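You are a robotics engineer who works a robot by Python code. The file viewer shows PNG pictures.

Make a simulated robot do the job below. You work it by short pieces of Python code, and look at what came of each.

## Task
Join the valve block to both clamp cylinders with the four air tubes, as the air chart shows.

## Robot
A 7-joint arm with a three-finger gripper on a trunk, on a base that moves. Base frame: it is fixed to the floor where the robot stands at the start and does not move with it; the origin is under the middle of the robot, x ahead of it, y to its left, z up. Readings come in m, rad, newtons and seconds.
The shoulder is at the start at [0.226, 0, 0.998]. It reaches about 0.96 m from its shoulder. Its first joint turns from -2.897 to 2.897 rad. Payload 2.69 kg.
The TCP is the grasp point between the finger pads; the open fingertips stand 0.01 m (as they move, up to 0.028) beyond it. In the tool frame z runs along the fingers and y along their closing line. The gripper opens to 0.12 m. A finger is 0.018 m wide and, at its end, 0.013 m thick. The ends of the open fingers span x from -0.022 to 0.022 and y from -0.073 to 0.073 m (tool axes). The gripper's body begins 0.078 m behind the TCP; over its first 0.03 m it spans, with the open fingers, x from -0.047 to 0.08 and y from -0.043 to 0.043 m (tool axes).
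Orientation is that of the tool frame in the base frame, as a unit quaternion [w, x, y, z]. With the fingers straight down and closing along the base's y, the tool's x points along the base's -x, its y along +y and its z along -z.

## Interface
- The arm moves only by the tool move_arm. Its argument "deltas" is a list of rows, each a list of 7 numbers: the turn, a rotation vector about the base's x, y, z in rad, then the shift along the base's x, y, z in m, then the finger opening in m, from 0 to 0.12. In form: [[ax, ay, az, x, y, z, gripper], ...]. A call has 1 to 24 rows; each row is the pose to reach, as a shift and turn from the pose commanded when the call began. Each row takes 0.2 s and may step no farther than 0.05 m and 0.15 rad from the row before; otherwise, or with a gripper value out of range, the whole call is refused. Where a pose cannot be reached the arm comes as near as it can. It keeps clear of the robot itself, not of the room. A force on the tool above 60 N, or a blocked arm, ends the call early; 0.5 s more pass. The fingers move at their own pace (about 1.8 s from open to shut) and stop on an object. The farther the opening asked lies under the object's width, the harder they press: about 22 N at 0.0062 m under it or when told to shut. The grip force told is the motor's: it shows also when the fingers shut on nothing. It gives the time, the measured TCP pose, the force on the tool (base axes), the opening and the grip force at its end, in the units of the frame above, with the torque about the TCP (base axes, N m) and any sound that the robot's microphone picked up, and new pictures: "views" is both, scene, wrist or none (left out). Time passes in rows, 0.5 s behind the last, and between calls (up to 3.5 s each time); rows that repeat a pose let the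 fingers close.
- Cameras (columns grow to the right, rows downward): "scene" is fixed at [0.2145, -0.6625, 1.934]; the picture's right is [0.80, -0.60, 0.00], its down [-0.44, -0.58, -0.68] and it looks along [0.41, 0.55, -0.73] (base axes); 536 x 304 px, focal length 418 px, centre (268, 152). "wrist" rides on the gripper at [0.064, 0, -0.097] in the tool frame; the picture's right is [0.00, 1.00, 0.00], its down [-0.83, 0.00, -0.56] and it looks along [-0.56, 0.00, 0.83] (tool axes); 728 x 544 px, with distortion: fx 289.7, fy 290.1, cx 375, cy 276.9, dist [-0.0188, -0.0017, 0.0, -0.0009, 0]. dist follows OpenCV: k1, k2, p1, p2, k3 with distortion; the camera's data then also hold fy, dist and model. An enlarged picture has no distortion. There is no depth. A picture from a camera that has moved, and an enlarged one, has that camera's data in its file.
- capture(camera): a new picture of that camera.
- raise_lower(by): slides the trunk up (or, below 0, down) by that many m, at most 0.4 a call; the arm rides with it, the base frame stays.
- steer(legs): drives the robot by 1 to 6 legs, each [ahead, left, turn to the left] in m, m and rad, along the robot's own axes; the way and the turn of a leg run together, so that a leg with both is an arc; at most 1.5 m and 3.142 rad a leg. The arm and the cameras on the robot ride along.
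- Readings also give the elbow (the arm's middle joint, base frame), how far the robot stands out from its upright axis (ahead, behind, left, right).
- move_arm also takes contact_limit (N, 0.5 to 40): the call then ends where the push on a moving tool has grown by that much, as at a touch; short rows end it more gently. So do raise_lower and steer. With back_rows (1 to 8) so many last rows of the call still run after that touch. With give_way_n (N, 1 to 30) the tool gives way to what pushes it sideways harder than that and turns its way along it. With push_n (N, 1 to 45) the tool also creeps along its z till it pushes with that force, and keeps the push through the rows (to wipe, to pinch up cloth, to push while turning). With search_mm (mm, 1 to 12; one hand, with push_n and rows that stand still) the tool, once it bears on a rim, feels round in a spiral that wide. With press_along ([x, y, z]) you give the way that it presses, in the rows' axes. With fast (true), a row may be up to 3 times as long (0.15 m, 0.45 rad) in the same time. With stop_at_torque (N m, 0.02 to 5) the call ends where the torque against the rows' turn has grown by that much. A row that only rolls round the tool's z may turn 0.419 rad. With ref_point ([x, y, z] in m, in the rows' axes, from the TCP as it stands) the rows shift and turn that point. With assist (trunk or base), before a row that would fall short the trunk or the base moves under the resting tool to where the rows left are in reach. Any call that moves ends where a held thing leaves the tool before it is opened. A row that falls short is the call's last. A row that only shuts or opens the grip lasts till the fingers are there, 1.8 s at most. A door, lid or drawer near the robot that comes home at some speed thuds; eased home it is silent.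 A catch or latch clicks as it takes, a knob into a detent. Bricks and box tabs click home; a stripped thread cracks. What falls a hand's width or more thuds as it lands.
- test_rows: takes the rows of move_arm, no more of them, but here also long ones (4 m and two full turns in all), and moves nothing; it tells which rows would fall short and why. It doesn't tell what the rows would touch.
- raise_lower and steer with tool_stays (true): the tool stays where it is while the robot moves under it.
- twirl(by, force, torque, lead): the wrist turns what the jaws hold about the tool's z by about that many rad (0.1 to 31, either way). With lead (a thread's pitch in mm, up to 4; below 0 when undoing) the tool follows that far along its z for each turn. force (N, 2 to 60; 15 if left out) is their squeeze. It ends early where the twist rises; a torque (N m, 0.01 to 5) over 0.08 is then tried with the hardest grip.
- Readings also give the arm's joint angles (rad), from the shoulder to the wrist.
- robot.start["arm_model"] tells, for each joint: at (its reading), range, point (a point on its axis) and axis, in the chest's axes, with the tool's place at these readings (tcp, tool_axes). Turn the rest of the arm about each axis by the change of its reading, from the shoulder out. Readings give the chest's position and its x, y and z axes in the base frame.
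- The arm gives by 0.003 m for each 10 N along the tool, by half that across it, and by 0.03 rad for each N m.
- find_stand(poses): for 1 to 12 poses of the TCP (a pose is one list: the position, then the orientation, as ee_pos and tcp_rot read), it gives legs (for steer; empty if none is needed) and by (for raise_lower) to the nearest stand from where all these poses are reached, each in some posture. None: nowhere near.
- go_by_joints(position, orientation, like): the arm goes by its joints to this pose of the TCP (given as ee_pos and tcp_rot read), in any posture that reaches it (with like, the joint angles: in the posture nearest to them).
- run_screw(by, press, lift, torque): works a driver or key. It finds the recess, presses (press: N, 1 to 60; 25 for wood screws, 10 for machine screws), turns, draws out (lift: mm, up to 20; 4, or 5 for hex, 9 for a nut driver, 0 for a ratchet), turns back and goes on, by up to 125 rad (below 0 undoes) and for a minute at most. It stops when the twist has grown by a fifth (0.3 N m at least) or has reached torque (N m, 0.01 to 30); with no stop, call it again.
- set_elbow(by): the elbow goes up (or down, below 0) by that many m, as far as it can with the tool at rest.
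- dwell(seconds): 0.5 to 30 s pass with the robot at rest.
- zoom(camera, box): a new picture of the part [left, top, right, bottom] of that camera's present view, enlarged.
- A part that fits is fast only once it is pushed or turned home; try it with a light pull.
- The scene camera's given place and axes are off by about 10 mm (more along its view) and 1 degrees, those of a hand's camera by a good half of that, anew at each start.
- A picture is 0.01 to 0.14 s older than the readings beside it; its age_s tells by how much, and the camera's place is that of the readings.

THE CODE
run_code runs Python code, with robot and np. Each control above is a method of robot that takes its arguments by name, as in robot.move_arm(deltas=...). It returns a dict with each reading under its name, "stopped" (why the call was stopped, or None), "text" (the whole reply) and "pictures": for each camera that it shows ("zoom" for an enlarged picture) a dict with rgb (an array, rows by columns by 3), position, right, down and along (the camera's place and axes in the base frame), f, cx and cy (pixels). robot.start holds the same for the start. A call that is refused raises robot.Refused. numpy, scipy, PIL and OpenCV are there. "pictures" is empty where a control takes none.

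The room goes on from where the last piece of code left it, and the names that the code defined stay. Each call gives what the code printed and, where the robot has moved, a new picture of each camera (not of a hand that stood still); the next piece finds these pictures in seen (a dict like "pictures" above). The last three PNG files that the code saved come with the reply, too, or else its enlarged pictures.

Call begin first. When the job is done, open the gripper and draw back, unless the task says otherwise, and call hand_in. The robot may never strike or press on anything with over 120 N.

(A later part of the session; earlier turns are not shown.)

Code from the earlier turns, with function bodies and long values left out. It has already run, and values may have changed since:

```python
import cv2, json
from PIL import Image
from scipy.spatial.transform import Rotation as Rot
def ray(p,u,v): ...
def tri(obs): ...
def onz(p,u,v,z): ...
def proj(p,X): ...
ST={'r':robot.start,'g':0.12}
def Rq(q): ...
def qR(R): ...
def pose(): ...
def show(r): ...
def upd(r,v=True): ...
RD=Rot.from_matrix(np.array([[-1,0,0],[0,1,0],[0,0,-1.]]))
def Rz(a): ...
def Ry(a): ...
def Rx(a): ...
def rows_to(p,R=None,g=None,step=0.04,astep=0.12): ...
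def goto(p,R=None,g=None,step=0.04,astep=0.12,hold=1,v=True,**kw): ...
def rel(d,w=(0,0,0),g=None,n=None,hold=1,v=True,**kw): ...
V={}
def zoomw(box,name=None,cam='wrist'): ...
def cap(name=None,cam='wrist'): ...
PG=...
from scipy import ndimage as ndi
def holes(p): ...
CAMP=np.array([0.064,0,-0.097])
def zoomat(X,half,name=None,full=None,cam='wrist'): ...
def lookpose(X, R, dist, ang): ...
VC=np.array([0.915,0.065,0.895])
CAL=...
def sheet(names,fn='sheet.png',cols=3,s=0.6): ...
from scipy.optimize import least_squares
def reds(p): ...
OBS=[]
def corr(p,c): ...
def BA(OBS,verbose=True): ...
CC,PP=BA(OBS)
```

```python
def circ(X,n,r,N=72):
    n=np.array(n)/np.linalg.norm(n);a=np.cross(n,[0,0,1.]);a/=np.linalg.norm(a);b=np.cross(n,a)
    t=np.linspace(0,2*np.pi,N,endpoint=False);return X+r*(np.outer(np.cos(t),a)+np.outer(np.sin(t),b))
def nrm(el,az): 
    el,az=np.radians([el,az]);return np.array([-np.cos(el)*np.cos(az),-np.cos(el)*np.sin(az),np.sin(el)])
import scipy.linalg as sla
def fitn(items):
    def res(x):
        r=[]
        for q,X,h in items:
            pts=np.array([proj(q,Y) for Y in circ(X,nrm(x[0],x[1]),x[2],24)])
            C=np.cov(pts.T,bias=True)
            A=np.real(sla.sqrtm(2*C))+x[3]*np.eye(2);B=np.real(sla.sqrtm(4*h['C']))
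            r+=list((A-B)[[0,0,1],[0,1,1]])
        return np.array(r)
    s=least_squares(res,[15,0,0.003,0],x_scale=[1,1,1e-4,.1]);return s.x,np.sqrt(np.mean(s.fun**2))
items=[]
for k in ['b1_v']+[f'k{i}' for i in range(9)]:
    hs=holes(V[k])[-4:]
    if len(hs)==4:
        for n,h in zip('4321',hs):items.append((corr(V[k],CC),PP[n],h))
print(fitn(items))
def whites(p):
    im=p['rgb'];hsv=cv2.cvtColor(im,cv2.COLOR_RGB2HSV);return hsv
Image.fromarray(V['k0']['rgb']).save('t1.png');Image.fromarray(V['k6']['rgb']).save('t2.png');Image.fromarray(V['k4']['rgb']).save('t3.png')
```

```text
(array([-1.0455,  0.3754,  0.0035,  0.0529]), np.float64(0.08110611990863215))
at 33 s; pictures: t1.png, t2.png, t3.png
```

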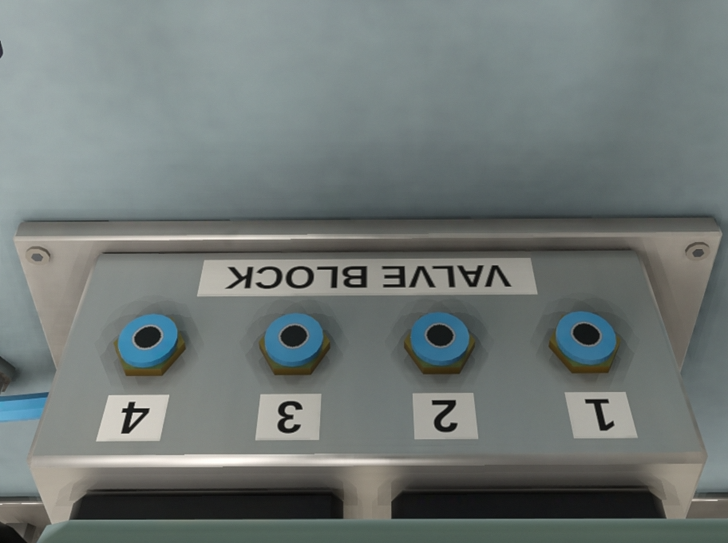

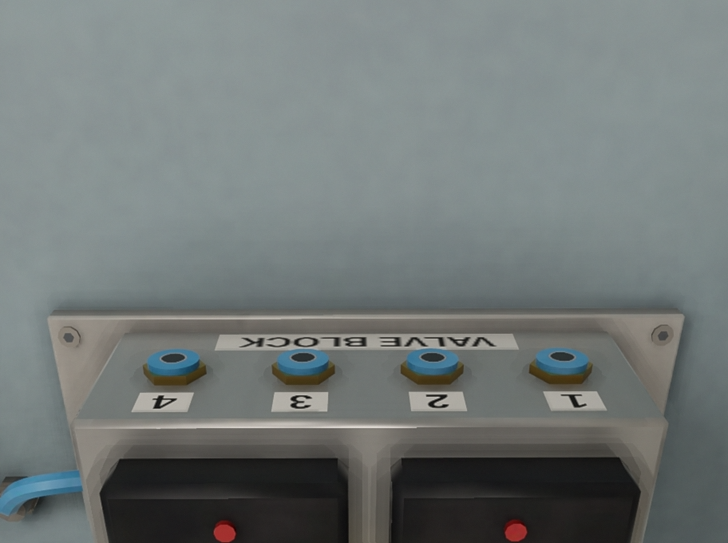

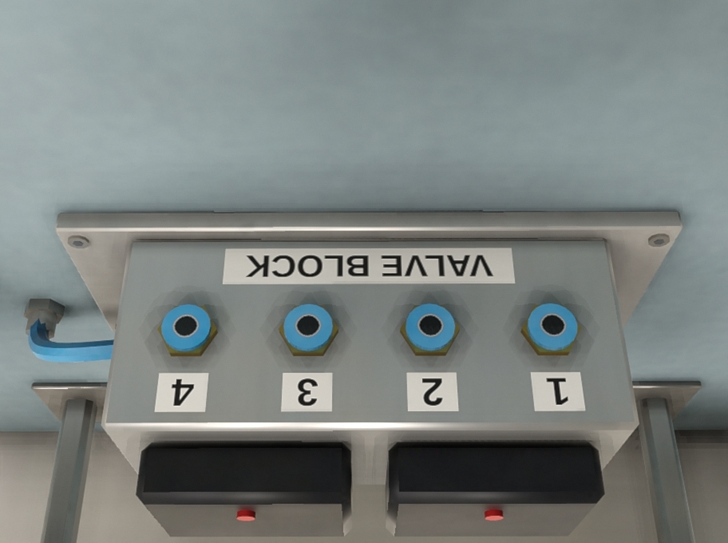

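```python
def settle(t=0.6): return upd(robot.dwell(seconds=t),False)
def addobs(k,names):
    hs=holes(V[k]);print(k,[(round(h['u'],1),round(h['v'],1)) for h in hs])
    q=corr(V[k],CC)
    for n in names:
        uv=proj(q,PG[n]);d=[np.hypot(h['u']-uv[0],h['v']-uv[1]) for h in hs]
        if len(d) and min(d)<60:
            h=hs[int(np.argmin(d))];OBS.append((k,n,h['u'],h['v']));HO.append((k,n,h))
HO=[]
PG.update({'FO':[0.936,0.37,0.905],'FC':[0.936,0.27,0.905],'SC':[0.936,-0.144,0.905],'SO':[0.936,-0.244,0.905]})
addobs('c1_f',['FO','FC'])
for nm,C,names in [('F',[0.936,0.32,0.905],['FO','FC']),('S',[0.936,-0.194,0.905],['SO','SC'])]:
    for i,(R,d,a) in enumerate([(Rz(20)*Ry(-25)*RD,0.27,36),(Rz(15)*RD,0.25,22),(Rz(30)*RD,0.25,42)]):
        P=lookpose(C,R,d,a)
        if i==0: goto([0.78,P[1],1.0],R)
        r=goto(P,R,hold=2)
        if r['stopped']: print(r['text']);break
        settle();zoomat(C,110,f'{nm}{i}');addobs(f'{nm}{i}',names)
CC,PP=BA(OBS)
for names in (['FO','FC'],['SO','SC']):
    print(fitn([(corr(V[k],CC),PP[n],h) for k,n,h in HO if n in names]))
goto([0.78,-0.2,0.98],RD,g=0.012);rel([0,0,0],g=0.012);settle();show(ST['r'])
zoomw([270,190,480,430],'fing')
```

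```text
c1_f [(np.float64(235.8), np.float64(385.3)), (np.float64(606.6), np.float64(385.9))]
pos [0.7796 0.2709 0.9998] rot [ 0.212 -0.167  0.962  0.036] F [-0.6, -0.3, 0.5] T [0.02, -0.01, -0.03] w 0.12 ff 0.1 stop None
pos [0.8092 0.2744 0.976 ] rot [ 0.212 -0.171  0.961  0.039] F [-1.0, 0.8, 0.2] T [-0.01, 0.02, 0.01] w 0.12 ff 0.1 stop None
F0 [(np.float64(220.8), np.float64(236.6)), (np.float64(541.4), np.float64(294.1))]
pos [0.9078 0.3118 1.0369] rot [ 0.    -0.13   0.991  0.   ] F [-0.4, 0.2, 0.5] T [0.0, 0.03, -0.02] w 0.12 ff 0.0 stop None
F1 [(np.float64(197.6), np.float64(223.8)), (np.float64(561.5), np.float64(317.0))]
pos [0.8474 0.2652 0.9934] rot [ 0.001 -0.259  0.966 -0.002] F [0.0, -0.2, -0.1] T [-0.01, -0.01, -0.02] w 0.12 ff 0.1 stop None
F2 [(np.float64(220.5), np.float64(185.7)), (np.float64(538.0), np.float64(326.5))]
pos [ 0.7799 -0.2366  1.002 ] rot [ 0.215 -0.172  0.96   0.041] F [-0.3, -0.1, 0.8] T [-0.01, 0.01, 0.0] w 0.12 ff 0.2 stop None
pos [ 0.8053 -0.2422  0.9719] rot [ 0.211 -0.168  0.962  0.036] F [0.2, 0.7, -0.5] T [0.0, 0.01, 0.05] w 0.12 ff 0.1 stop None
S0 [(np.float64(194.2), np.float64(236.9)), (np.float64(515.6), np.float64(292.5))]
pos [ 0.9082 -0.2018  1.0429] rot [-0.004 -0.127  0.992 -0.001] F [0.8, 0.0, -0.2] T [0.03, -0.01, 0.02] w 0.12 ff 0.1 stop None
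S1 [(np.float64(175.6), np.float64(229.2)), (np.float64(535.9), np.float64(317.8))]
pos [ 0.8439 -0.246   0.9967] rot [ 0.003 -0.261  0.965  0.002] F [-0.4, 0.2, -0.8] T [-0.01, 0.01, -0.01] w 0.12 ff 0.1 stop None
S2 [(np.float64(194.9), np.float64(187.6)), (np.float64(514.1), np.float64(326.5))]
c [-0.0093  0.0047  0.0058 -0.0042 -0.0014 -0.0087] sd [0.0017 0.0018 0.0008 0.0005 0.0005 0.0002] rms mm 0.5361363264537812
1 [0.9357 0.1232 0.9053] [0.0003 0.0002 0.0003]
2 [0.9358 0.0834 0.9052] [0.0003 0.0002 0.0003]
3 [0.9357 0.0435 0.9051] [0.0003 0.0002 0.0003]
4 [0.9357 0.0037 0.9051] [0.0003 0.0002 0.0003]
FC [0.934  0.2735 0.9054] [0.0004 0.0002 0.0005]
FO [0.9343 0.3732 0.9053] [0.0004 0.0003 0.0005]
SC [ 0.9365 -0.1468  0.9049] [0.0004 0.0003 0.0004]
SO [ 0.9367 -0.2467  0.9047] [0.0004 0.0002 0.0004]
ra [0.9636 0.0232 0.959 ] [0.0003 0.0002 0.0003]
rb [0.9636 0.1031 0.9595] [0.0003 0.0002 0.0003]
b1_v [-0.8733  0.4049]
k0 [1.054  0.7649]
k1 [ 0.2407 -0.3027]
k2 [-0.2321  0.001 ]
k3 [ 0.2706 -0.1975]
k4 [-0.4564 -0.5574]
k5 [0.9865 0.5648]
k6 [-0.8698 -0.3216]
k7 [-0.2116 -0.3839]
k8 [0.0809 0.0248]
a_side [-0.1229  0.2881]
a1_side [-0.1078  0.591 ]
c1_f [-0.5437 -0.4952]
F0 [-0.535  -0.1092]
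F1 [0.3701 0.0966]
F2 [0.4965 0.7008]
S0 [-0.1311 -0.4732]
S1 [0.3131 0.1886]
S2 [ 0.3403 -0.5575]
(array([-1.3468,  0.0156,  0.0034,  0.1884]), np.float64(0.08181027139520491))
(array([-0.7034,  0.0345,  0.0035, -0.0684]), np.float64(0.05941490717745345))
pos [ 0.7813 -0.1995  0.9783] rot [-0.002  0.002  1.     0.001] F [0.0, -0.8, -0.6] T [0.02, -0.01, 0.0] w 0.0121 ff 0.5 stop None
pos [ 0.7813 -0.1996  0.9782] rot [-0.003  0.001  1.     0.002] F [0.5, -0.2, -0.3] T [-0.02, -0.03, 0.03] w 0.0121 ff 0.0 stop None
pos [ 0.7813 -0.1996  0.9783] rot [-0.003  0.001  1.     0.001] F [-0.2, 0.5, -0.3] T [0.0, -0.02, -0.01] w 0.0121 ff 0.1 stop None
at 51 s; pictures: scene, wrist, 094_zoom.png, 098_zoom.png, 102_zoom.png
```

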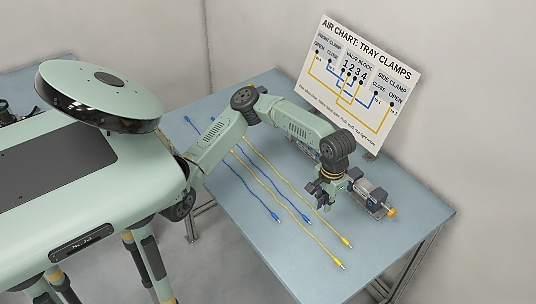

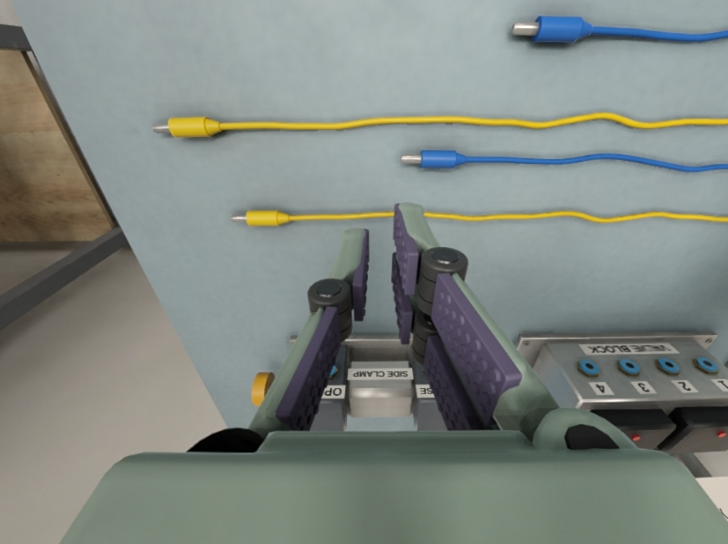

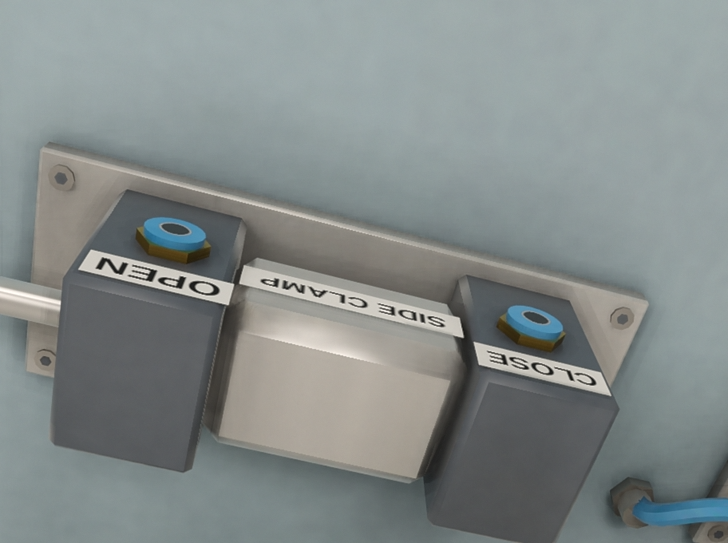

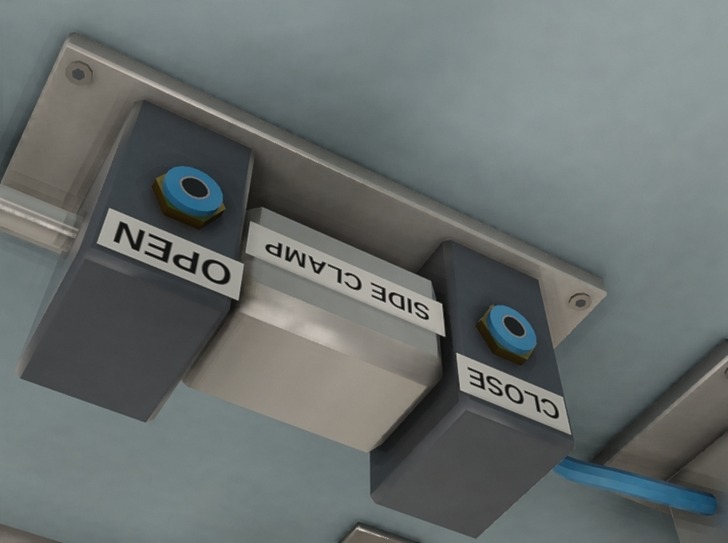

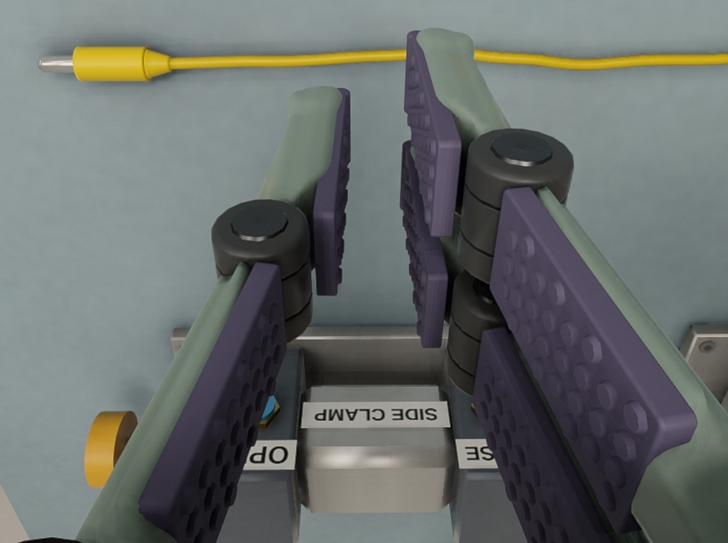

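```python
def intool(p):
    q=corr(p,CC);P,R=p['tcp'];Ri=R.inv();t=dict(q)
    t['position']=Ri.apply(q['position']-P)
    for k in('right','down','along'):t[k]=Ri.apply(q[k])
    return t
t=intool(V['fing']);print(t['position'],t['right'],t['along'])
def onplane(p,u,v,ax,val):
    o,d=ray(p,u,v);return o+d*(val-o[ax])/d[ax]
print('rear tip',onplane(t,409,33,0,0.022),'single tip',onplane(t,348,90,0,0.009),'front tip',onplane(t,402,145,0,-0.004))
print('rear heel',onplane(t,448,143,0,0.022),'rear heel2',onplane(t,445,234,0,0.004),'front heel',onplane(t,432,345,0,-0.022),onplane(t,432,262,0,-0.004))
# plug y2 right: tip, sleeve front, sleeve rear, cone end
A=corr(V['a_y'],CC);B=corr(V['fing'],CC)
for n,a,b in [('tip',(353,427),(39,65)),('cone end',(574,426),(170,64))]:
    print(n,tri([(A,*a),(B,*b)]))
goto([0.78,-0.285,0.93],Rz(-10)*RD,g=0.05);settle()
zoomat([0.80,-0.29,0.86],70,'p0')
goto([0.87,-0.285,0.97],RD);settle()
zoomat([0.80,-0.29,0.86],70,'p1')
```

```text
[ 0.0693 -0.0026 -0.1029] [ 0.0019  1.     -0.0064] [-0.5672  0.0063  0.8236]
rear tip [0.022  0.0075 0.0237] single tip [ 0.009  -0.005   0.0247] front tip [-0.004   0.007   0.0237]
rear heel [ 0.022   0.0103 -0.0206] rear heel2 [ 0.004   0.0113 -0.019 ] front heel [-0.022   0.0108 -0.0191] [-0.004   0.0099 -0.0166]
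tip (array([ 0.8071, -0.3193,  0.8559]), array([0.0002, 0.0002]))
cone end (array([ 0.8072, -0.2714,  0.8554]), array([0.0002, 0.0002]))
pos [ 0.7808 -0.2858  0.929 ] rot [ 0.002  0.087  0.996 -0.003] F [0.3, 0.3, 0.3] T [0.03, 0.02, -0.02] w 0.0497 ff 0.1 stop None
pos [ 0.8691 -0.2842  0.9714] rot [0.001 0.001 1.    0.002] F [-0.2, -0.9, 0.1] T [-0.02, -0.01, 0.02] w 0.0497 ff 0.0 stop None
at 55 s; pictures: scene, wrist, 107_zoom.png, 111_zoom.png
```

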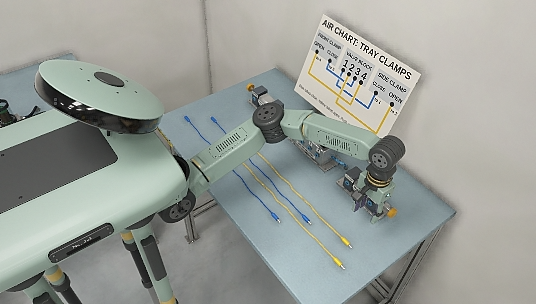

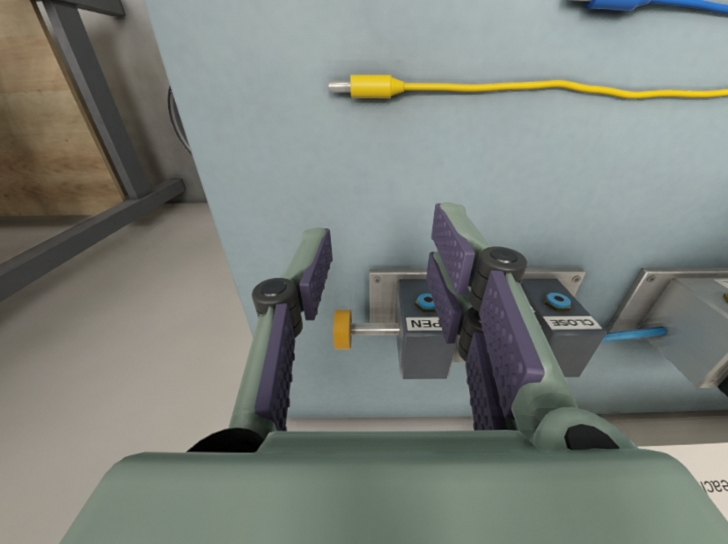

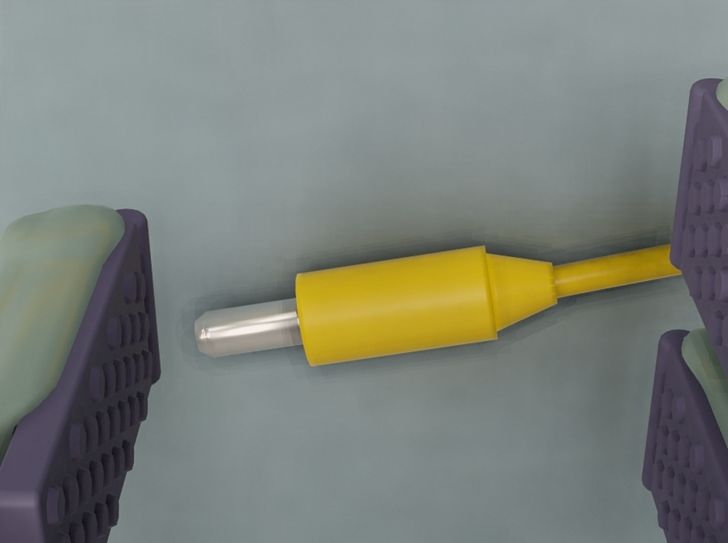

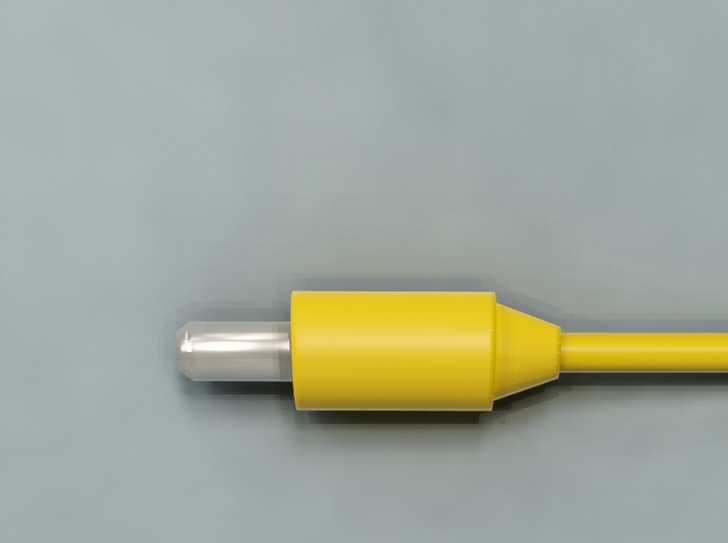

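```python
A=corr(V['p0'],CC);B=corr(V['p1'],CC)
pts={}
for n,a,b in [('tip',(197,335.5),(177,351)),('front',(303,320),(292,351)),('rear',(491,293),(494,351.5)),('cone end',(554,281),(560,352))]:
    pts[n]=tri([(A,*a),(B,*b)]);print(n,pts[n])
X=pts['front'][0]
r1=ray(B,380,291)[1];r2=ray(B,380,411)[1];D=np.linalg.norm(X+[0,.012,0]-B['position'])
print('dia',np.arccos(r1@r2)*D)
r1=ray(B,240,321)[1];r2=ray(B,240,381)[1];print('stem',np.arccos(r1@r2)*D)
W=corr(V['a0'],CC)
print(onz(W,197,172,.856),onz(W,384,194,.856),onz(W,462,105,.856),onz(W,252,237,.856))
W=corr(V['c1'],CC)
print(onz(W,297,83,.856),onz(W,544,145,.856),onz(W,690,0,.856),onz(W,357,198,.856))
```

```text
tip (array([ 0.8036, -0.3158,  0.8613]), array([0.0001, 0.0001]))
front (array([ 0.8036, -0.3016,  0.8615]), array([0.0001, 0.0001]))
rear (array([ 0.8036, -0.2769,  0.8619]), array([0.0002, 0.0002]))
cone end (array([ 0.8036, -0.2688,  0.8612]), array([0.0003, 0.0003]))
dia 0.012304103962182166
stem 0.006135035048064067
[ 0.7396 -0.3542  0.856 ] [ 0.7605 -0.1819  0.856 ] [ 0.686  -0.1191  0.856 ] [ 0.8059 -0.3189  0.856 ]
[0.7291 0.2566 0.856 ] [0.7663 0.4326 0.856 ] [0.683  0.4975 0.856 ] [0.8068 0.2937 0.856 ]
at 55 s; pictures: none, as the robot has not moved
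```

```python
AM=robot.start['arm_model']
def fk(q,r=None):
    r=r or ST['r'];T=np.eye(4);pts=[]
    for i in range(7):
        R=Rot.from_rotvec(np.array(AM['axis'][i])*(q[i]-AM['at'][i])).as_matrix();p=np.array(AM['point'][i])
        pts.append((T@np.r_[p,1])[:3])
        M=np.eye(4);M[:3,:3]=R;M[:3,3]=p-R@p;T=T@M
    C=np.array(r['chest axes']).T;c=np.array(r['chest position'])
    P=c+C@(T@np.r_[AM['tcp'],1])[:3];R=C@T[:3,:3]@np.array(AM['tool_axes']).T
    return P,Rot.from_matrix(R),np.array([c+C@p for p in pts])
goto([0.74,-0.19,1.05],RD);settle()
q=np.array(ST['r']['joint angles']);print(q,fk(q)[0],pose()[0])
qf=q.copy();qf[4]-=np.pi;qf[5]*=-1;qf[6]-=np.pi
print(fk(qf)[0],qR(fk(qf)[1]))
for s in np.linspace(0,1,9):print(s,fk(q+(qf-q)*s)[0])
print(robot.test_rows(deltas=[[0,0,-1.57,0.06,-0.09,-0.17,0.03]])['text'])
```

```text
pos [ 0.7404 -0.1883  1.0485] rot [0.001 0.001 1.    0.001] F [-0.4, 0.1, 0.1] T [0.02, 0.02, -0.02] w 0.0497 ff 0.0 stop None
[-0.36   1.96   1.075  1.831  1.038  1.906  1.482] [ 0.7407 -0.1891  1.0491] [ 0.7403 -0.1882  1.0487]
[ 0.7407 -0.1891  1.0491] [np.float64(-3.729555783955234e-05), np.float64(0.0003971557727701888), np.float64(0.9999996656112431), np.float64(0.0007139003681810439)]
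0.0 [ 0.7407 -0.1891  1.0491]
0.125 [ 0.6427 -0.2829  1.0919]
0.25 [ 0.59   -0.3499  1.201 ]
0.375 [ 0.6224 -0.3909  1.3141]
0.5 [ 0.7208 -0.411   1.3617]
0.625 [ 0.8212 -0.4087  1.314 ]
0.75 [ 0.8604 -0.3742  1.201 ]
0.875 [ 0.8204 -0.2989  1.0919]
1.0 [ 0.7407 -0.1891  1.0491]
would fall short: row 1 (row 1: joint 7 at its end (1 is at the shoulder); short by 0.008 m and 0.07 rad; another posture of the arm reaches the last pose; with assist the robot looks for a place from which the rows are in reach)
at 57 s; pictures: scene, wrist
```

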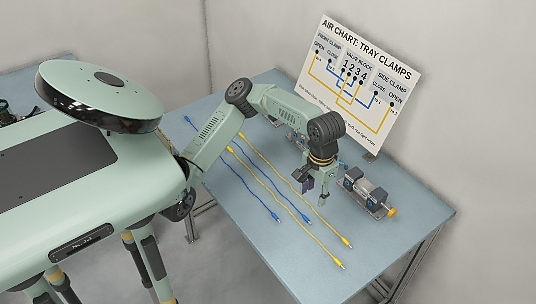

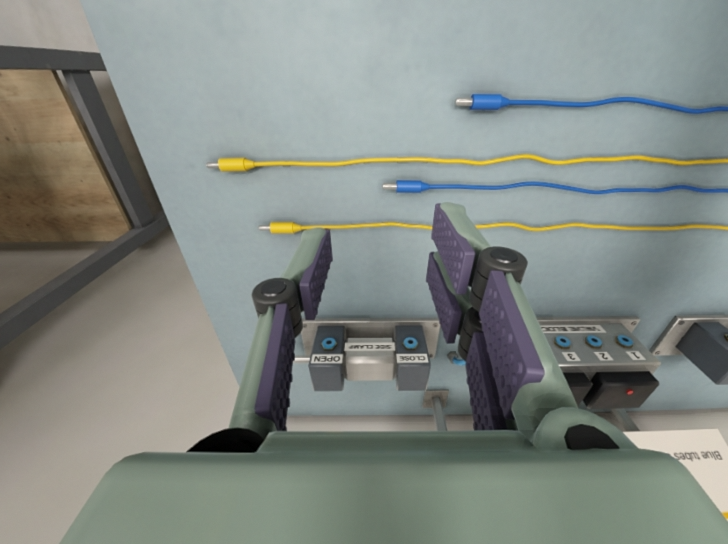

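```python
for s in (0.3,0.7,1.0):
    qs=q+(qf-q)*s;P,R,_=fk(qs)
    try:
        r=upd(robot.go_by_joints(position=list(P),orientation=qR(R),like=list(qs)));print(r['joint angles'],r['elbow'])
    except robot.Refused as e:
        print('refused',e);break
print(ST['r']['text'])
```

```text
pos [ 0.5924 -0.3685  1.2509] rot [ 0.63   0.435 -0.621  0.171] F [0.8, -0.4, -0.8] T [-0.01, 0.0, -0.01] w 0.0497 ff 0.0 stop None
[-0.358, 1.957, 1.077, 1.831, 0.099, 0.766, 0.538] [0.7418, 0.1428, 1.1502]
pos [ 0.8541 -0.3934  1.2529] rot [ 0.59   0.437  0.617 -0.284] F [-0.7, 1.3, 0.1] T [0.05, 0.0, 0.01] w 0.0497 ff 0.0 stop None
[-0.456, 2.147, 1.185, 1.822, -1.229, -0.571, -0.829] [0.7021, 0.1596, 1.2038]
pos [ 0.7397 -0.1888  1.0501] rot [-0.001 -0.002  1.    -0.001] F [0.4, -0.2, 1.2] T [0.01, 0.02, -0.01] w 0.0497 ff 0.0 stop None
[-0.353, 1.941, 1.063, 1.834, -2.093, -1.918, -1.674] [0.7415, 0.1447, 1.1419]
clock: 64.3
ee_pos: [0.7397, -0.1888, 1.0501]
tcp_rot: [-0.001, -0.002, 1.0, -0.001]
contact_force: [0.4, -0.2, 1.2]
torque: [0.01, 0.02, -0.01]
width: 0.0497
finger_force: 0.0
joint angles: [-0.353, 1.941, 1.063, 1.834, -2.093, -1.918, -1.674]
elbow: [0.7415, 0.1447, 1.1419]
trunk travel left (down, up): [-0.575, 0.038]
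robot x, y, heading: [0.1954, 0.0598, 0.001]
stands out: [0.625, 0.306, 0.306, 0.306]
chest position: [0.3229, 0.0608, 0.9993]
chest axes: [[1.0, 0.0022, 0.0], [-0.0022, 1.0, -0.0001], [0.0, 0.0001, 1.0]]
at 64 s; pictures: scene, wrist
```

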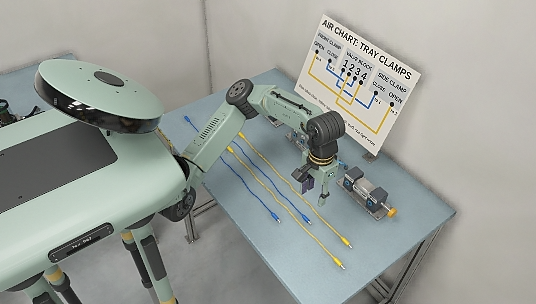

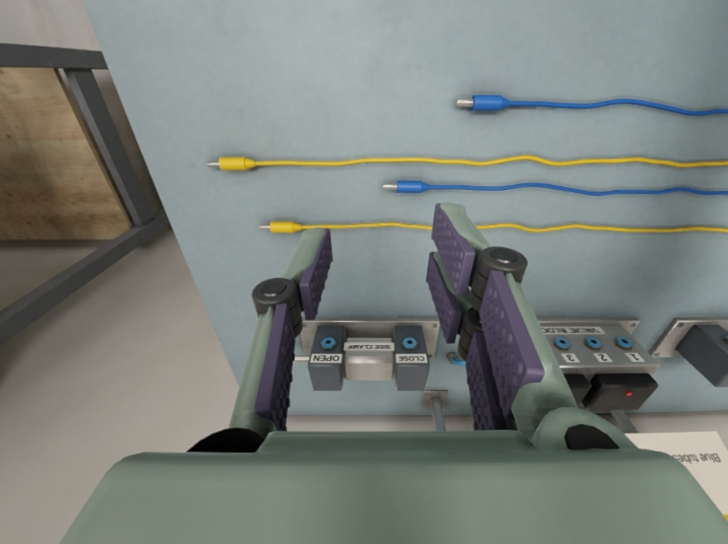

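```python
from scipy.spatial import ConvexHull
ZP=0.861
def cmask(p,col):
    hsv=cv2.cvtColor(cv2.GaussianBlur(p['rgb'],(3,3),0),cv2.COLOR_RGB2HSV)
    if col=='y': m=(hsv[...,0]>16)&(hsv[...,0]<34)&(hsv[...,1]>120)&(hsv[...,2]>70)
    else: m=(hsv[...,0]>102)&(hsv[...,0]<116)&(hsv[...,1]>125)&(hsv[...,2]>45)
    return cv2.morphologyEx(m.astype(np.uint8),cv2.MORPH_CLOSE,np.ones((3,3),np.uint8))>0
def projn(p,X):
    X=np.atleast_2d(X)-p['position'];z=X@p['along']
    return np.c_[p['cx']+p['f']*(X@p['right'])/z,p['cy']+p.get('fy',p['f'])*(X@p['down'])/z]
def ring(C,d,r,N=48):
    h=np.array([0,0,1.]) if abs(d[2])<.9 else np.array([1.,0,0])
    a=np.cross(d,h);a/=np.linalg.norm(a);b=np.cross(d,a);t=np.linspace(0,2*np.pi,N,endpoint=False)
    return C+r*(np.outer(np.cos(t),a)+np.outer(np.sin(t),b))
def hull(q,rings):
    pts=projn(q,np.vstack(rings));return pts[ConvexHull(pts).vertices]
def plughulls(q,F,d):
    return [hull(q,[ring(F,d,.0058),ring(F-.0005*d,d,.0061),ring(F-.0237*d,d,.0061),ring(F-.0242*d,d,.0058)]),
            hull(q,[ring(F-.024*d,d,.005),ring(F-.032*d,d,.0027)]),
            hull(q,[ring(F,d,.003),ring(F+.0125*d,d,.003),ring(F+.014*d,d,.0018)])]
def resamp(h,N):
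    h=np.vstack([h,h[:1]]);s=np.r_[0,np.cumsum(np.linalg.norm(np.diff(h,axis=0),axis=1))]
    t=np.linspace(0,s[-1],N,endpoint=False);return np.c_[np.interp(t,s,h[:,0]),np.interp(t,s,h[:,1])]
def dirv(yaw,pit=0):
    y,p=np.radians([yaw,pit]);return np.array([np.cos(y)*np.cos(p),np.sin(y)*np.cos(p),np.sin(p)])
def rend(q,F,d,shape):
    im=np.zeros(shape,np.uint8);H=plughulls(q,F,d)
    for h in H[:2]:cv2.fillConvexPoly(im,np.round((h-.5)*16).astype(np.int32),255,cv2.LINE_8,4)
    if (q['position']-F)@d>0: cv2.fillConvexPoly(im,np.round((H[2]-.5)*16).astype(np.int32),0,cv2.LINE_8,4)
    return im>0
from scipy.optimize import minimize
def fitplug(p,col,F0,yaw0,z=None,fn='fit.png'):
    z=z or ZP;q=corr(p,CC);m=cmask(p,col)
    s=q['f']/((np.array(F0)-q['position'])@q['along'])
    dt=ndi.distance_transform_edt(m);sd=dt-ndi.distance_transform_edt(~m)
    core=dt>0.0042*s;lab,n=ndi.label(core)
    c0=projn(q,np.array(F0)-0.012*dirv(yaw0))[0]
    cs=[np.array(ndi.center_of_mass(core,lab,i+1))[::-1] for i in range(n)]
    c=min(cs,key=lambda c:np.linalg.norm(c-c0));C=onz(q,*c,z)
    W=np.clip(sd-0.5*np.sign(sd),-0.001*s,0.001*s)
    def cost(x):
        d=dirv(x[2]);F=np.r_[C[:2]+x[:2]/1000,z]+0.012*d
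        return -W[rend(q,F,d,m.shape)].sum()
    best=None
    for dy in (-20,0,20):
        x0=np.array([0,0,yaw0+dy]);o=minimize(cost,x0,method='Nelder-Mead',options=dict(initial_simplex=x0+np.vstack([np.zeros(3),np.diag([1.5,1.5,8])]),xatol=.02,fatol=1))
        if best is None or o.fun<best.fun:best=o
    x=best.x;d=dirv(x[2]);F=np.r_[C[:2]+x[:2]/1000,z]+0.012*d
    draw(p,q,F,d,fn);return F,x[2]
def draw(p,q,F,d,fn,pts=()):
    im=p['rgb'].copy()
    for h in plughulls(q,F,d):cv2.polylines(im,[np.round((h-.5)*16).astype(np.int32)],True,(255,0,0),1,cv2.LINE_AA,4)
    for X in pts:cv2.drawMarker(im,tuple(int(round(a-.5)) for a in projn(q,X)[0]),(0,255,0),cv2.MARKER_CROSS,12,1)
    Image.fromarray(im).save(fn)
print(fitplug(V['p0'],'y',[0.8036,-0.3016,ZP],-90,fn='f0.png'),fitplug(V['p1'],'y',[0.8036,-0.3016,ZP],-90,fn='f1.png'))
GX=0.023   # sleeve front lies this far ahead of the TCP
def grasp_pose(F,yaw,z):
    P=np.array(F)-GX*dirv(yaw);P[2]=z;return P,Rz(yaw)*RD
def goto2(P,R=None,tol=0.0006,**kw):
    r=goto(P,R,**kw);settle(0.5)
    for i in range(3):
        if r['stopped']:break
        e=np.array(P)-pose()[0];ea=0 if R is None else (R*pose()[1].inv()).magnitude()
        if np.linalg.norm(e)<tol and ea<0.008:break
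        r=goto(P,R,hold=2,v=False)
    show(ST['r']);return r
F,yaw=np.array([0.8036,-0.3016,ZP]),-90
P,R=grasp_pose(F,yaw,0.92)
goto2(P,R,g=0.034);print(ST['r']['joint angles'])
p=zoomat(F,70,'h');F,yaw=fitplug(p,'y',F,yaw);print(F,yaw)
```

```text
(array([ 0.8038, -0.3013,  0.861 ]), np.float64(-90.24008177167308)) (array([ 0.8036, -0.301 ,  0.861 ]), np.float64(-90.00104279198092))
pos [ 0.8049 -0.2794  0.9185] rot [-0.001  0.711  0.703  0.002] F [0.5, -0.4, 0.4] T [-0.03, 0.0, 0.0] w 0.0338 ff 0.0 stop None
pos [ 0.8044 -0.278   0.9189] rot [0.    0.706 0.708 0.001] F [-1.0, -0.2, 0.4] T [-0.04, 0.04, 0.01] w 0.0338 ff 0.0 stop None
[-0.141, 1.799, 1.372, 1.686, -1.822, -1.738, -0.017]
[ 0.8029 -0.3004  0.861 ] -90.50413782382611
at 70 s; pictures: scene, wrist, f0.png, f1.png, fit.png
```

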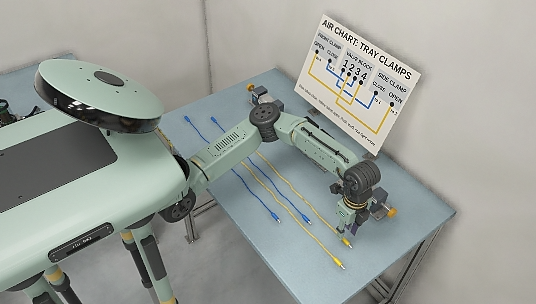

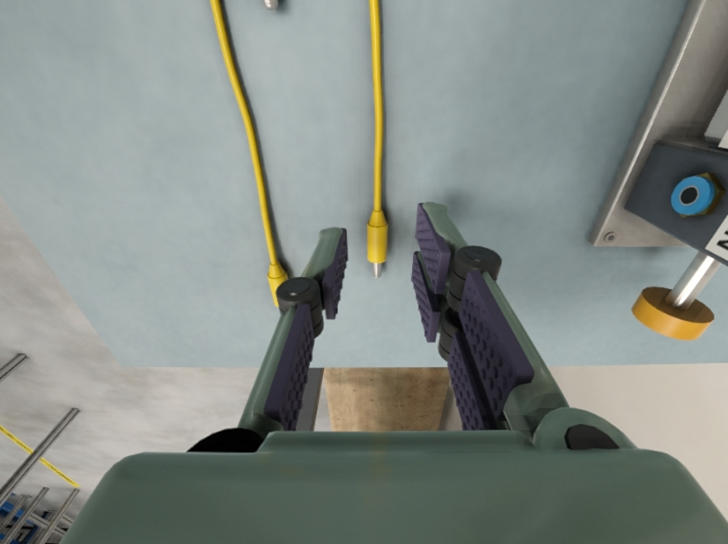

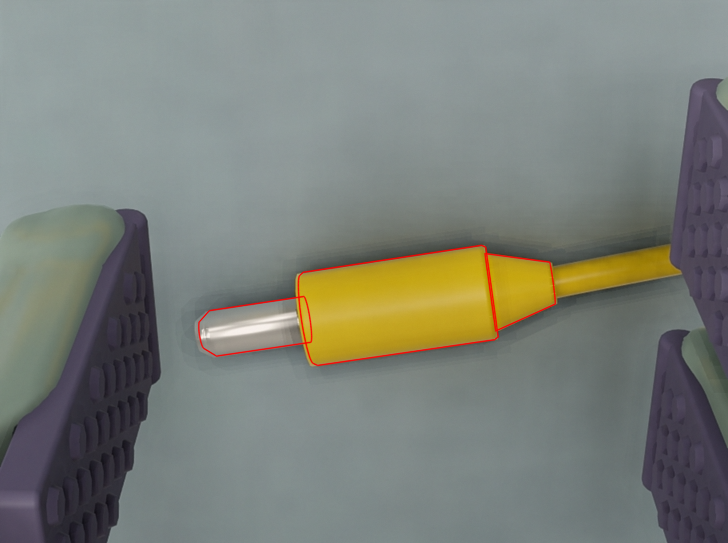

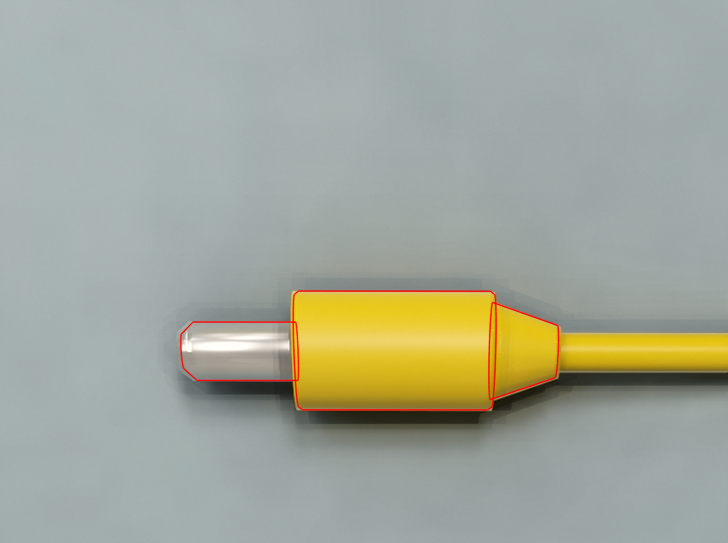

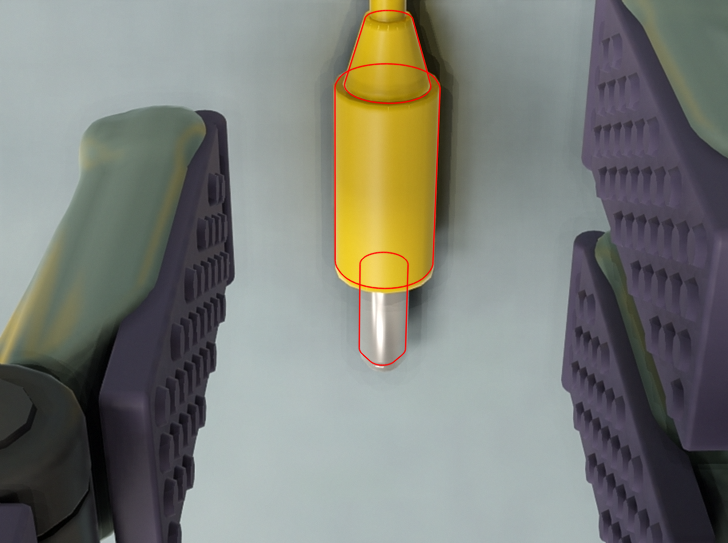

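```python
def plughulls(q,F,d):
    return [hull(q,[ring(F,d,.0058),ring(F-.0004*d,d,.0061),ring(F-.0244*d,d,.0061),ring(F-.0248*d,d,.0058)]),
            hull(q,[ring(F-.0248*d,d,.005),ring(F-.0328*d,d,.0027)]),
            hull(q,[ring(F,d,.003),ring(F+.0125*d,d,.003),ring(F+.014*d,d,.0018)])]
F,yaw=fitplug(V['h'],'y',F,yaw);print(F,yaw)
P,R=grasp_pose(F,yaw,0.89)
goto2(P,R,g=0.024)
r=rel([0,0,-0.018],n=9,contact_limit=4);print(r['text'])
p=zoomat(F,70,'h2');print(fitplug(p,'y',F,yaw))
```

```text
[ 0.8028 -0.3006  0.861 ] -90.56509781803832
pos [ 0.8042 -0.2774  0.8895] rot [ 0.001  0.711  0.704 -0.001] F [-0.4, 1.1, -0.3] T [-0.02, 0.0, -0.03] w 0.0242 ff 0.0 stop None
pos [ 0.8031 -0.2774  0.8902] rot [0.001 0.711 0.703 0.003] F [0.3, -0.6, -0.8] T [0.01, 0.0, 0.02] w 0.0242 ff 0.1 stop None
pos [ 0.8023 -0.2765  0.8886] rot [0.001 0.711 0.703 0.003] F [-0.1, 0.5, 0.3] T [0.02, 0.01, 0.01] w 0.0242 ff 0.0 stop stopped in row 3: the force on the tool changed by as much as was asked; the commanded pose now lies on the row's line, as far along as the tool got
clock: 74.5
ee_pos: [0.8023, -0.2765, 0.8886]
tcp_rot: [0.001, 0.711, 0.703, 0.003]
contact_force: [-0.1, 0.5, 0.3]
torque: [0.02, 0.01, 0.01]
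width: 0.0242
finger_force: 0.0
joint angles: [-0.152, 1.759, 1.414, 1.724, -1.78, -1.696, -0.016]
elbow: [0.776, 0.0819, 1.0722]
joints allow a turn about the tool's z of: [2.967, -3.142]
trunk travel left (down, up): [-0.576, 0.037]
robot x, y, heading: [0.1954, 0.0598, 0.001]
stands out: [0.666, 0.306, 0.306, 0.385]
chest position: [0.3229, 0.0608, 0.9997]
chest axes: [[1.0, 0.0022, 0.0001], [-0.0022, 1.0, 0.0], [-0.0001, 0.0, 1.0]]
stopped in row 3: the force on the tool changed by as much as was asked; the commanded pose now lies on the row's line, as far along as the tool got
(array([ 0.8022, -0.3033,  0.861 ]), np.float64(-90.32689271373064))
at 75 s; pictures: scene, wrist, fit.png
```

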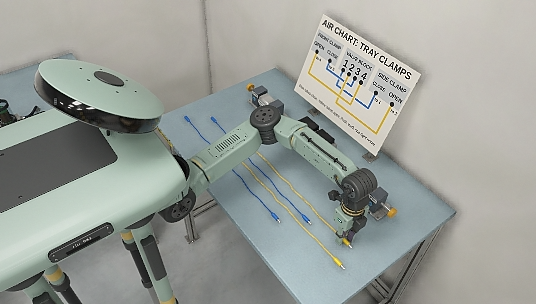

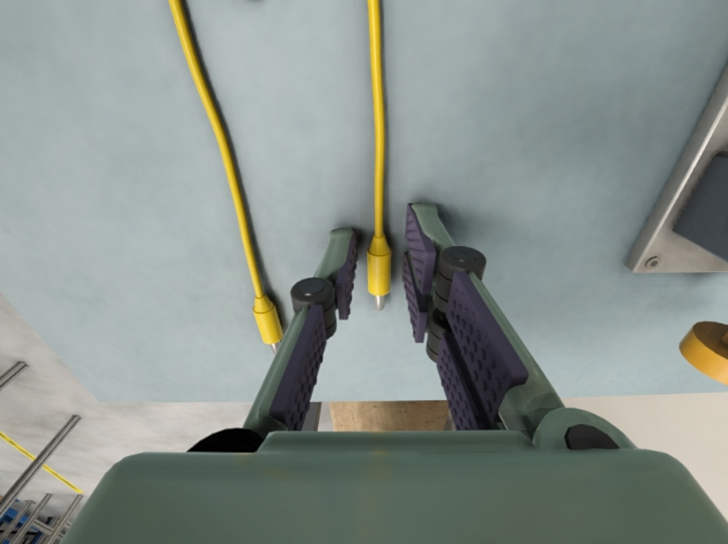

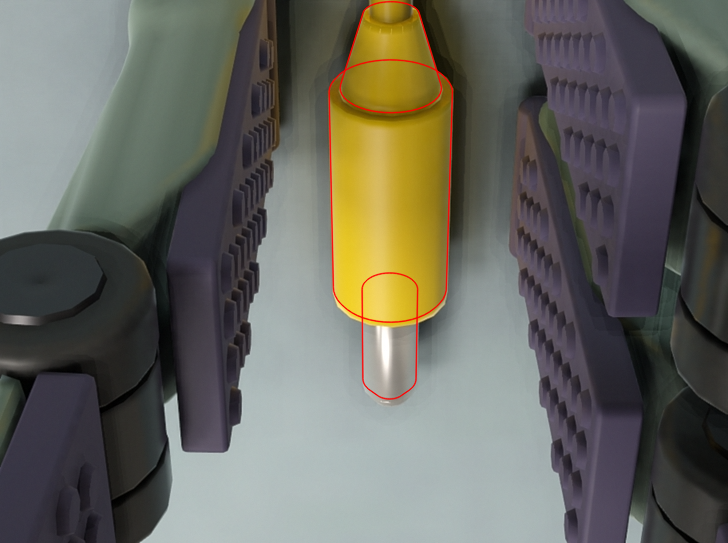

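```python
for i in range(10):
    r=rel([0,0,-0.001],hold=3)
    if r['contact_force'][2]>4:break
p=zoomat(F,70,'h3');print(fitplug(p,'y',F,yaw))
```

```text
pos [ 0.803  -0.2763  0.8879] rot [0.001 0.711 0.703 0.002] F [0.8, -1.3, 2.7] T [-0.05, 0.02, 0.02] w 0.0237 ff 0.0 stop None
pos [ 0.803  -0.2763  0.8878] rot [0.001 0.711 0.703 0.002] F [0.7, -0.1, 4.7] T [0.0, 0.05, 0.04] w 0.0237 ff 0.1 stop None
(array([ 0.8026, -0.3032,  0.861 ]), np.float64(-90.2467331321738))
at 76 s; pictures: scene, wrist, fit.png
```

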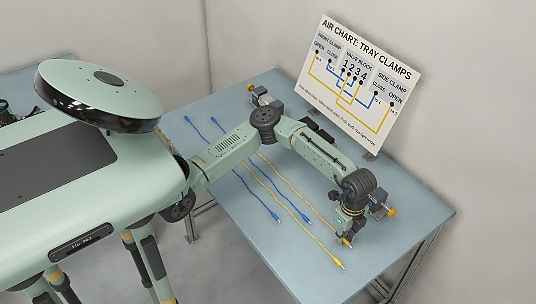

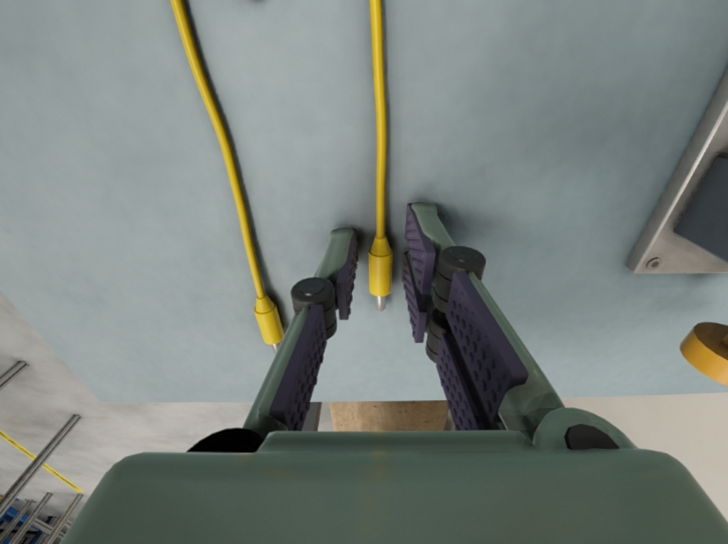

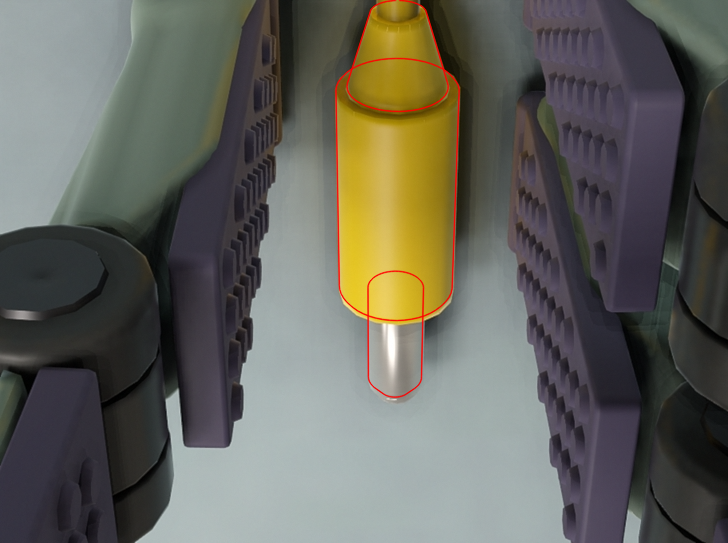

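```python
ZP=0.866
def plughulls(q,F,d):
    return [hull(q,[ring(F,d,.0057),ring(F-.0003*d,d,.006),ring(F-.0237*d,d,.006),ring(F-.024*d,d,.0057)]),
            hull(q,[ring(F-.024*d,d,.0049),ring(F-.032*d,d,.0026)]),
            hull(q,[ring(F,d,.003),ring(F+.0125*d,d,.003),ring(F+.014*d,d,.0017)])]
for k in ['p0','p1','h','h2','h3']:print(k,fitplug(V[k],'y',F,yaw))
F,yaw=fitplug(V['h3'],'y',F,yaw)
rel([0,0,0.0035],hold=2)
P,R=grasp_pose(F,yaw,0.8893);print(P)
goto2(P,R)
p=zoomat(F,70,'h4');F,yaw=fitplug(p,'y',F,yaw,fn='fit2.png');print(F,yaw,pose()[1].inv().apply(F-pose()[0]))
```

```text
p0 (array([ 0.8012, -0.3008,  0.866 ]), np.float64(-90.05335548552199))
p1 (array([ 0.8037, -0.3008,  0.866 ]), np.float64(-89.93190022183575))
h (array([ 0.8027, -0.2977,  0.866 ]), np.float64(-90.56244770944296))
h2 (array([ 0.8022, -0.2999,  0.866 ]), np.float64(-90.33273215848598))
h3 (array([ 0.8025, -0.2998,  0.866 ]), np.float64(-90.31864517344593))
pos [ 0.8034 -0.2762  0.8883] rot [0.001 0.711 0.703 0.003] F [0.3, -0.4, 0.2] T [0.01, 0.0, 0.02] w 0.0239 ff 0.1 stop None
[ 0.8026 -0.2768  0.8893]
pos [ 0.8008 -0.2753  0.8912] rot [-0.003  0.711  0.703 -0.003] F [0.6, -0.5, 0.2] T [0.01, 0.01, -0.01] w 0.0239 ff 0.1 stop None
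pos [ 0.8022 -0.2775  0.8897] rot [-0.003  0.711  0.703  0.001] F [-0.1, -0.8, 0.5] T [-0.01, -0.03, 0.01] w 0.0239 ff 0.0 stop None
[ 0.8034 -0.3005  0.866 ] -90.24718520798618 [-0.0231  0.0016  0.0236]
at 81 s; pictures: scene, wrist, fit.png, fit2.png
```

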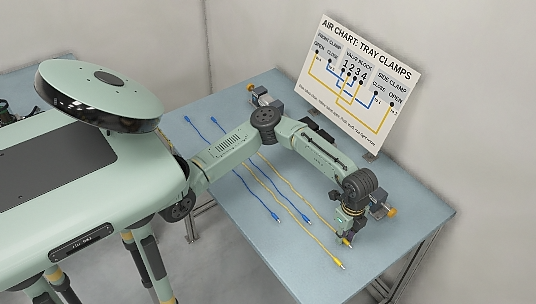

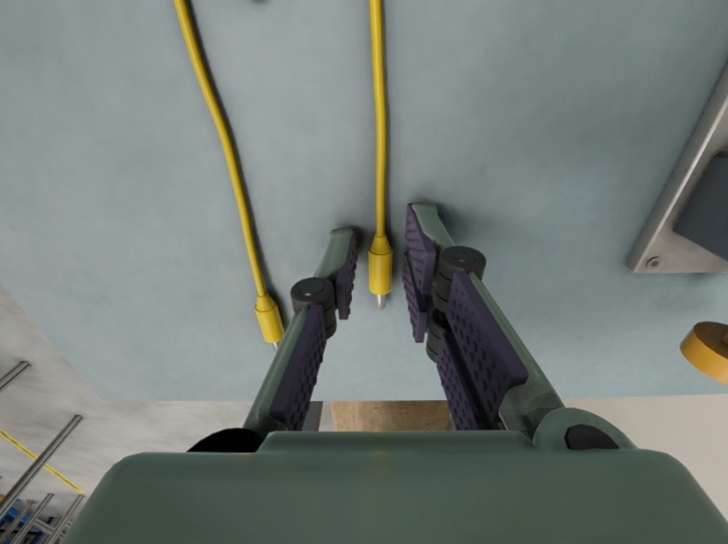

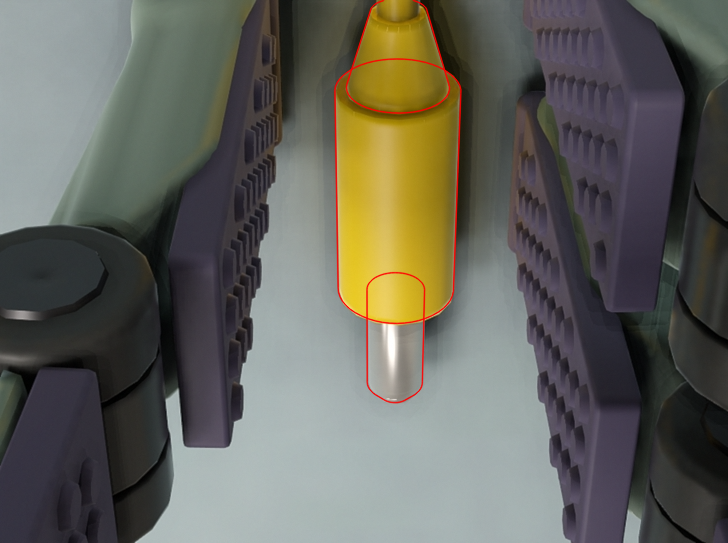

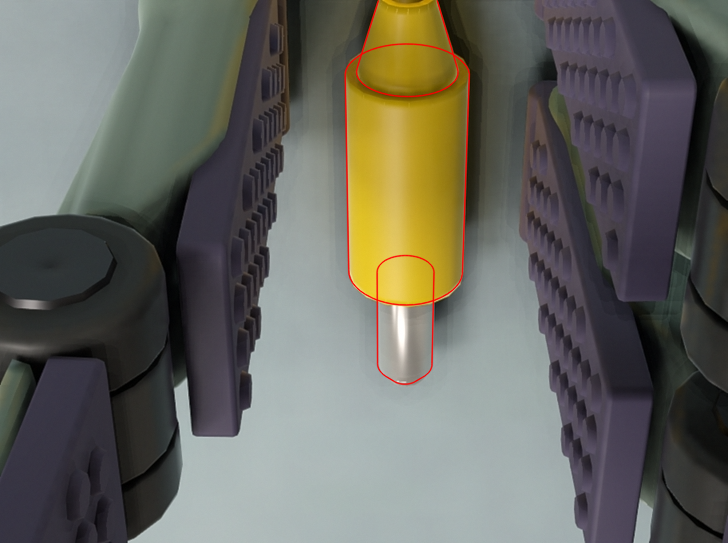

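```python
r=rel([0,0,0],g=0.0,hold=2)
BOXH=[320,215,440,335]
zoomw([315,225,445,322],'g0')
r=rel([0,0,0.04],n=4,hold=2)
zoomw([315,225,445,322],'g1')
zoomat(pose()[0]+[0,-0.01,-0.02],45,'gs',cam='scene')
```

```text
pos [ 0.8022 -0.2775  0.8896] rot [-0.003  0.711  0.703  0.001] F [-0.7, 0.4, 0.6] T [0.0, -0.02, -0.04] w 0.012 ff 22.0 stop None
pos [ 0.8024 -0.2768  0.9282] rot [-0.003  0.711  0.703  0.001] F [0.0, 0.7, -0.3] T [-0.02, -0.01, 0.0] w 0.0 ff 18.0 stop None
at 84 s; pictures: scene, wrist, 153_zoom.png, 155_zoom.png, 157_zoom.png
```

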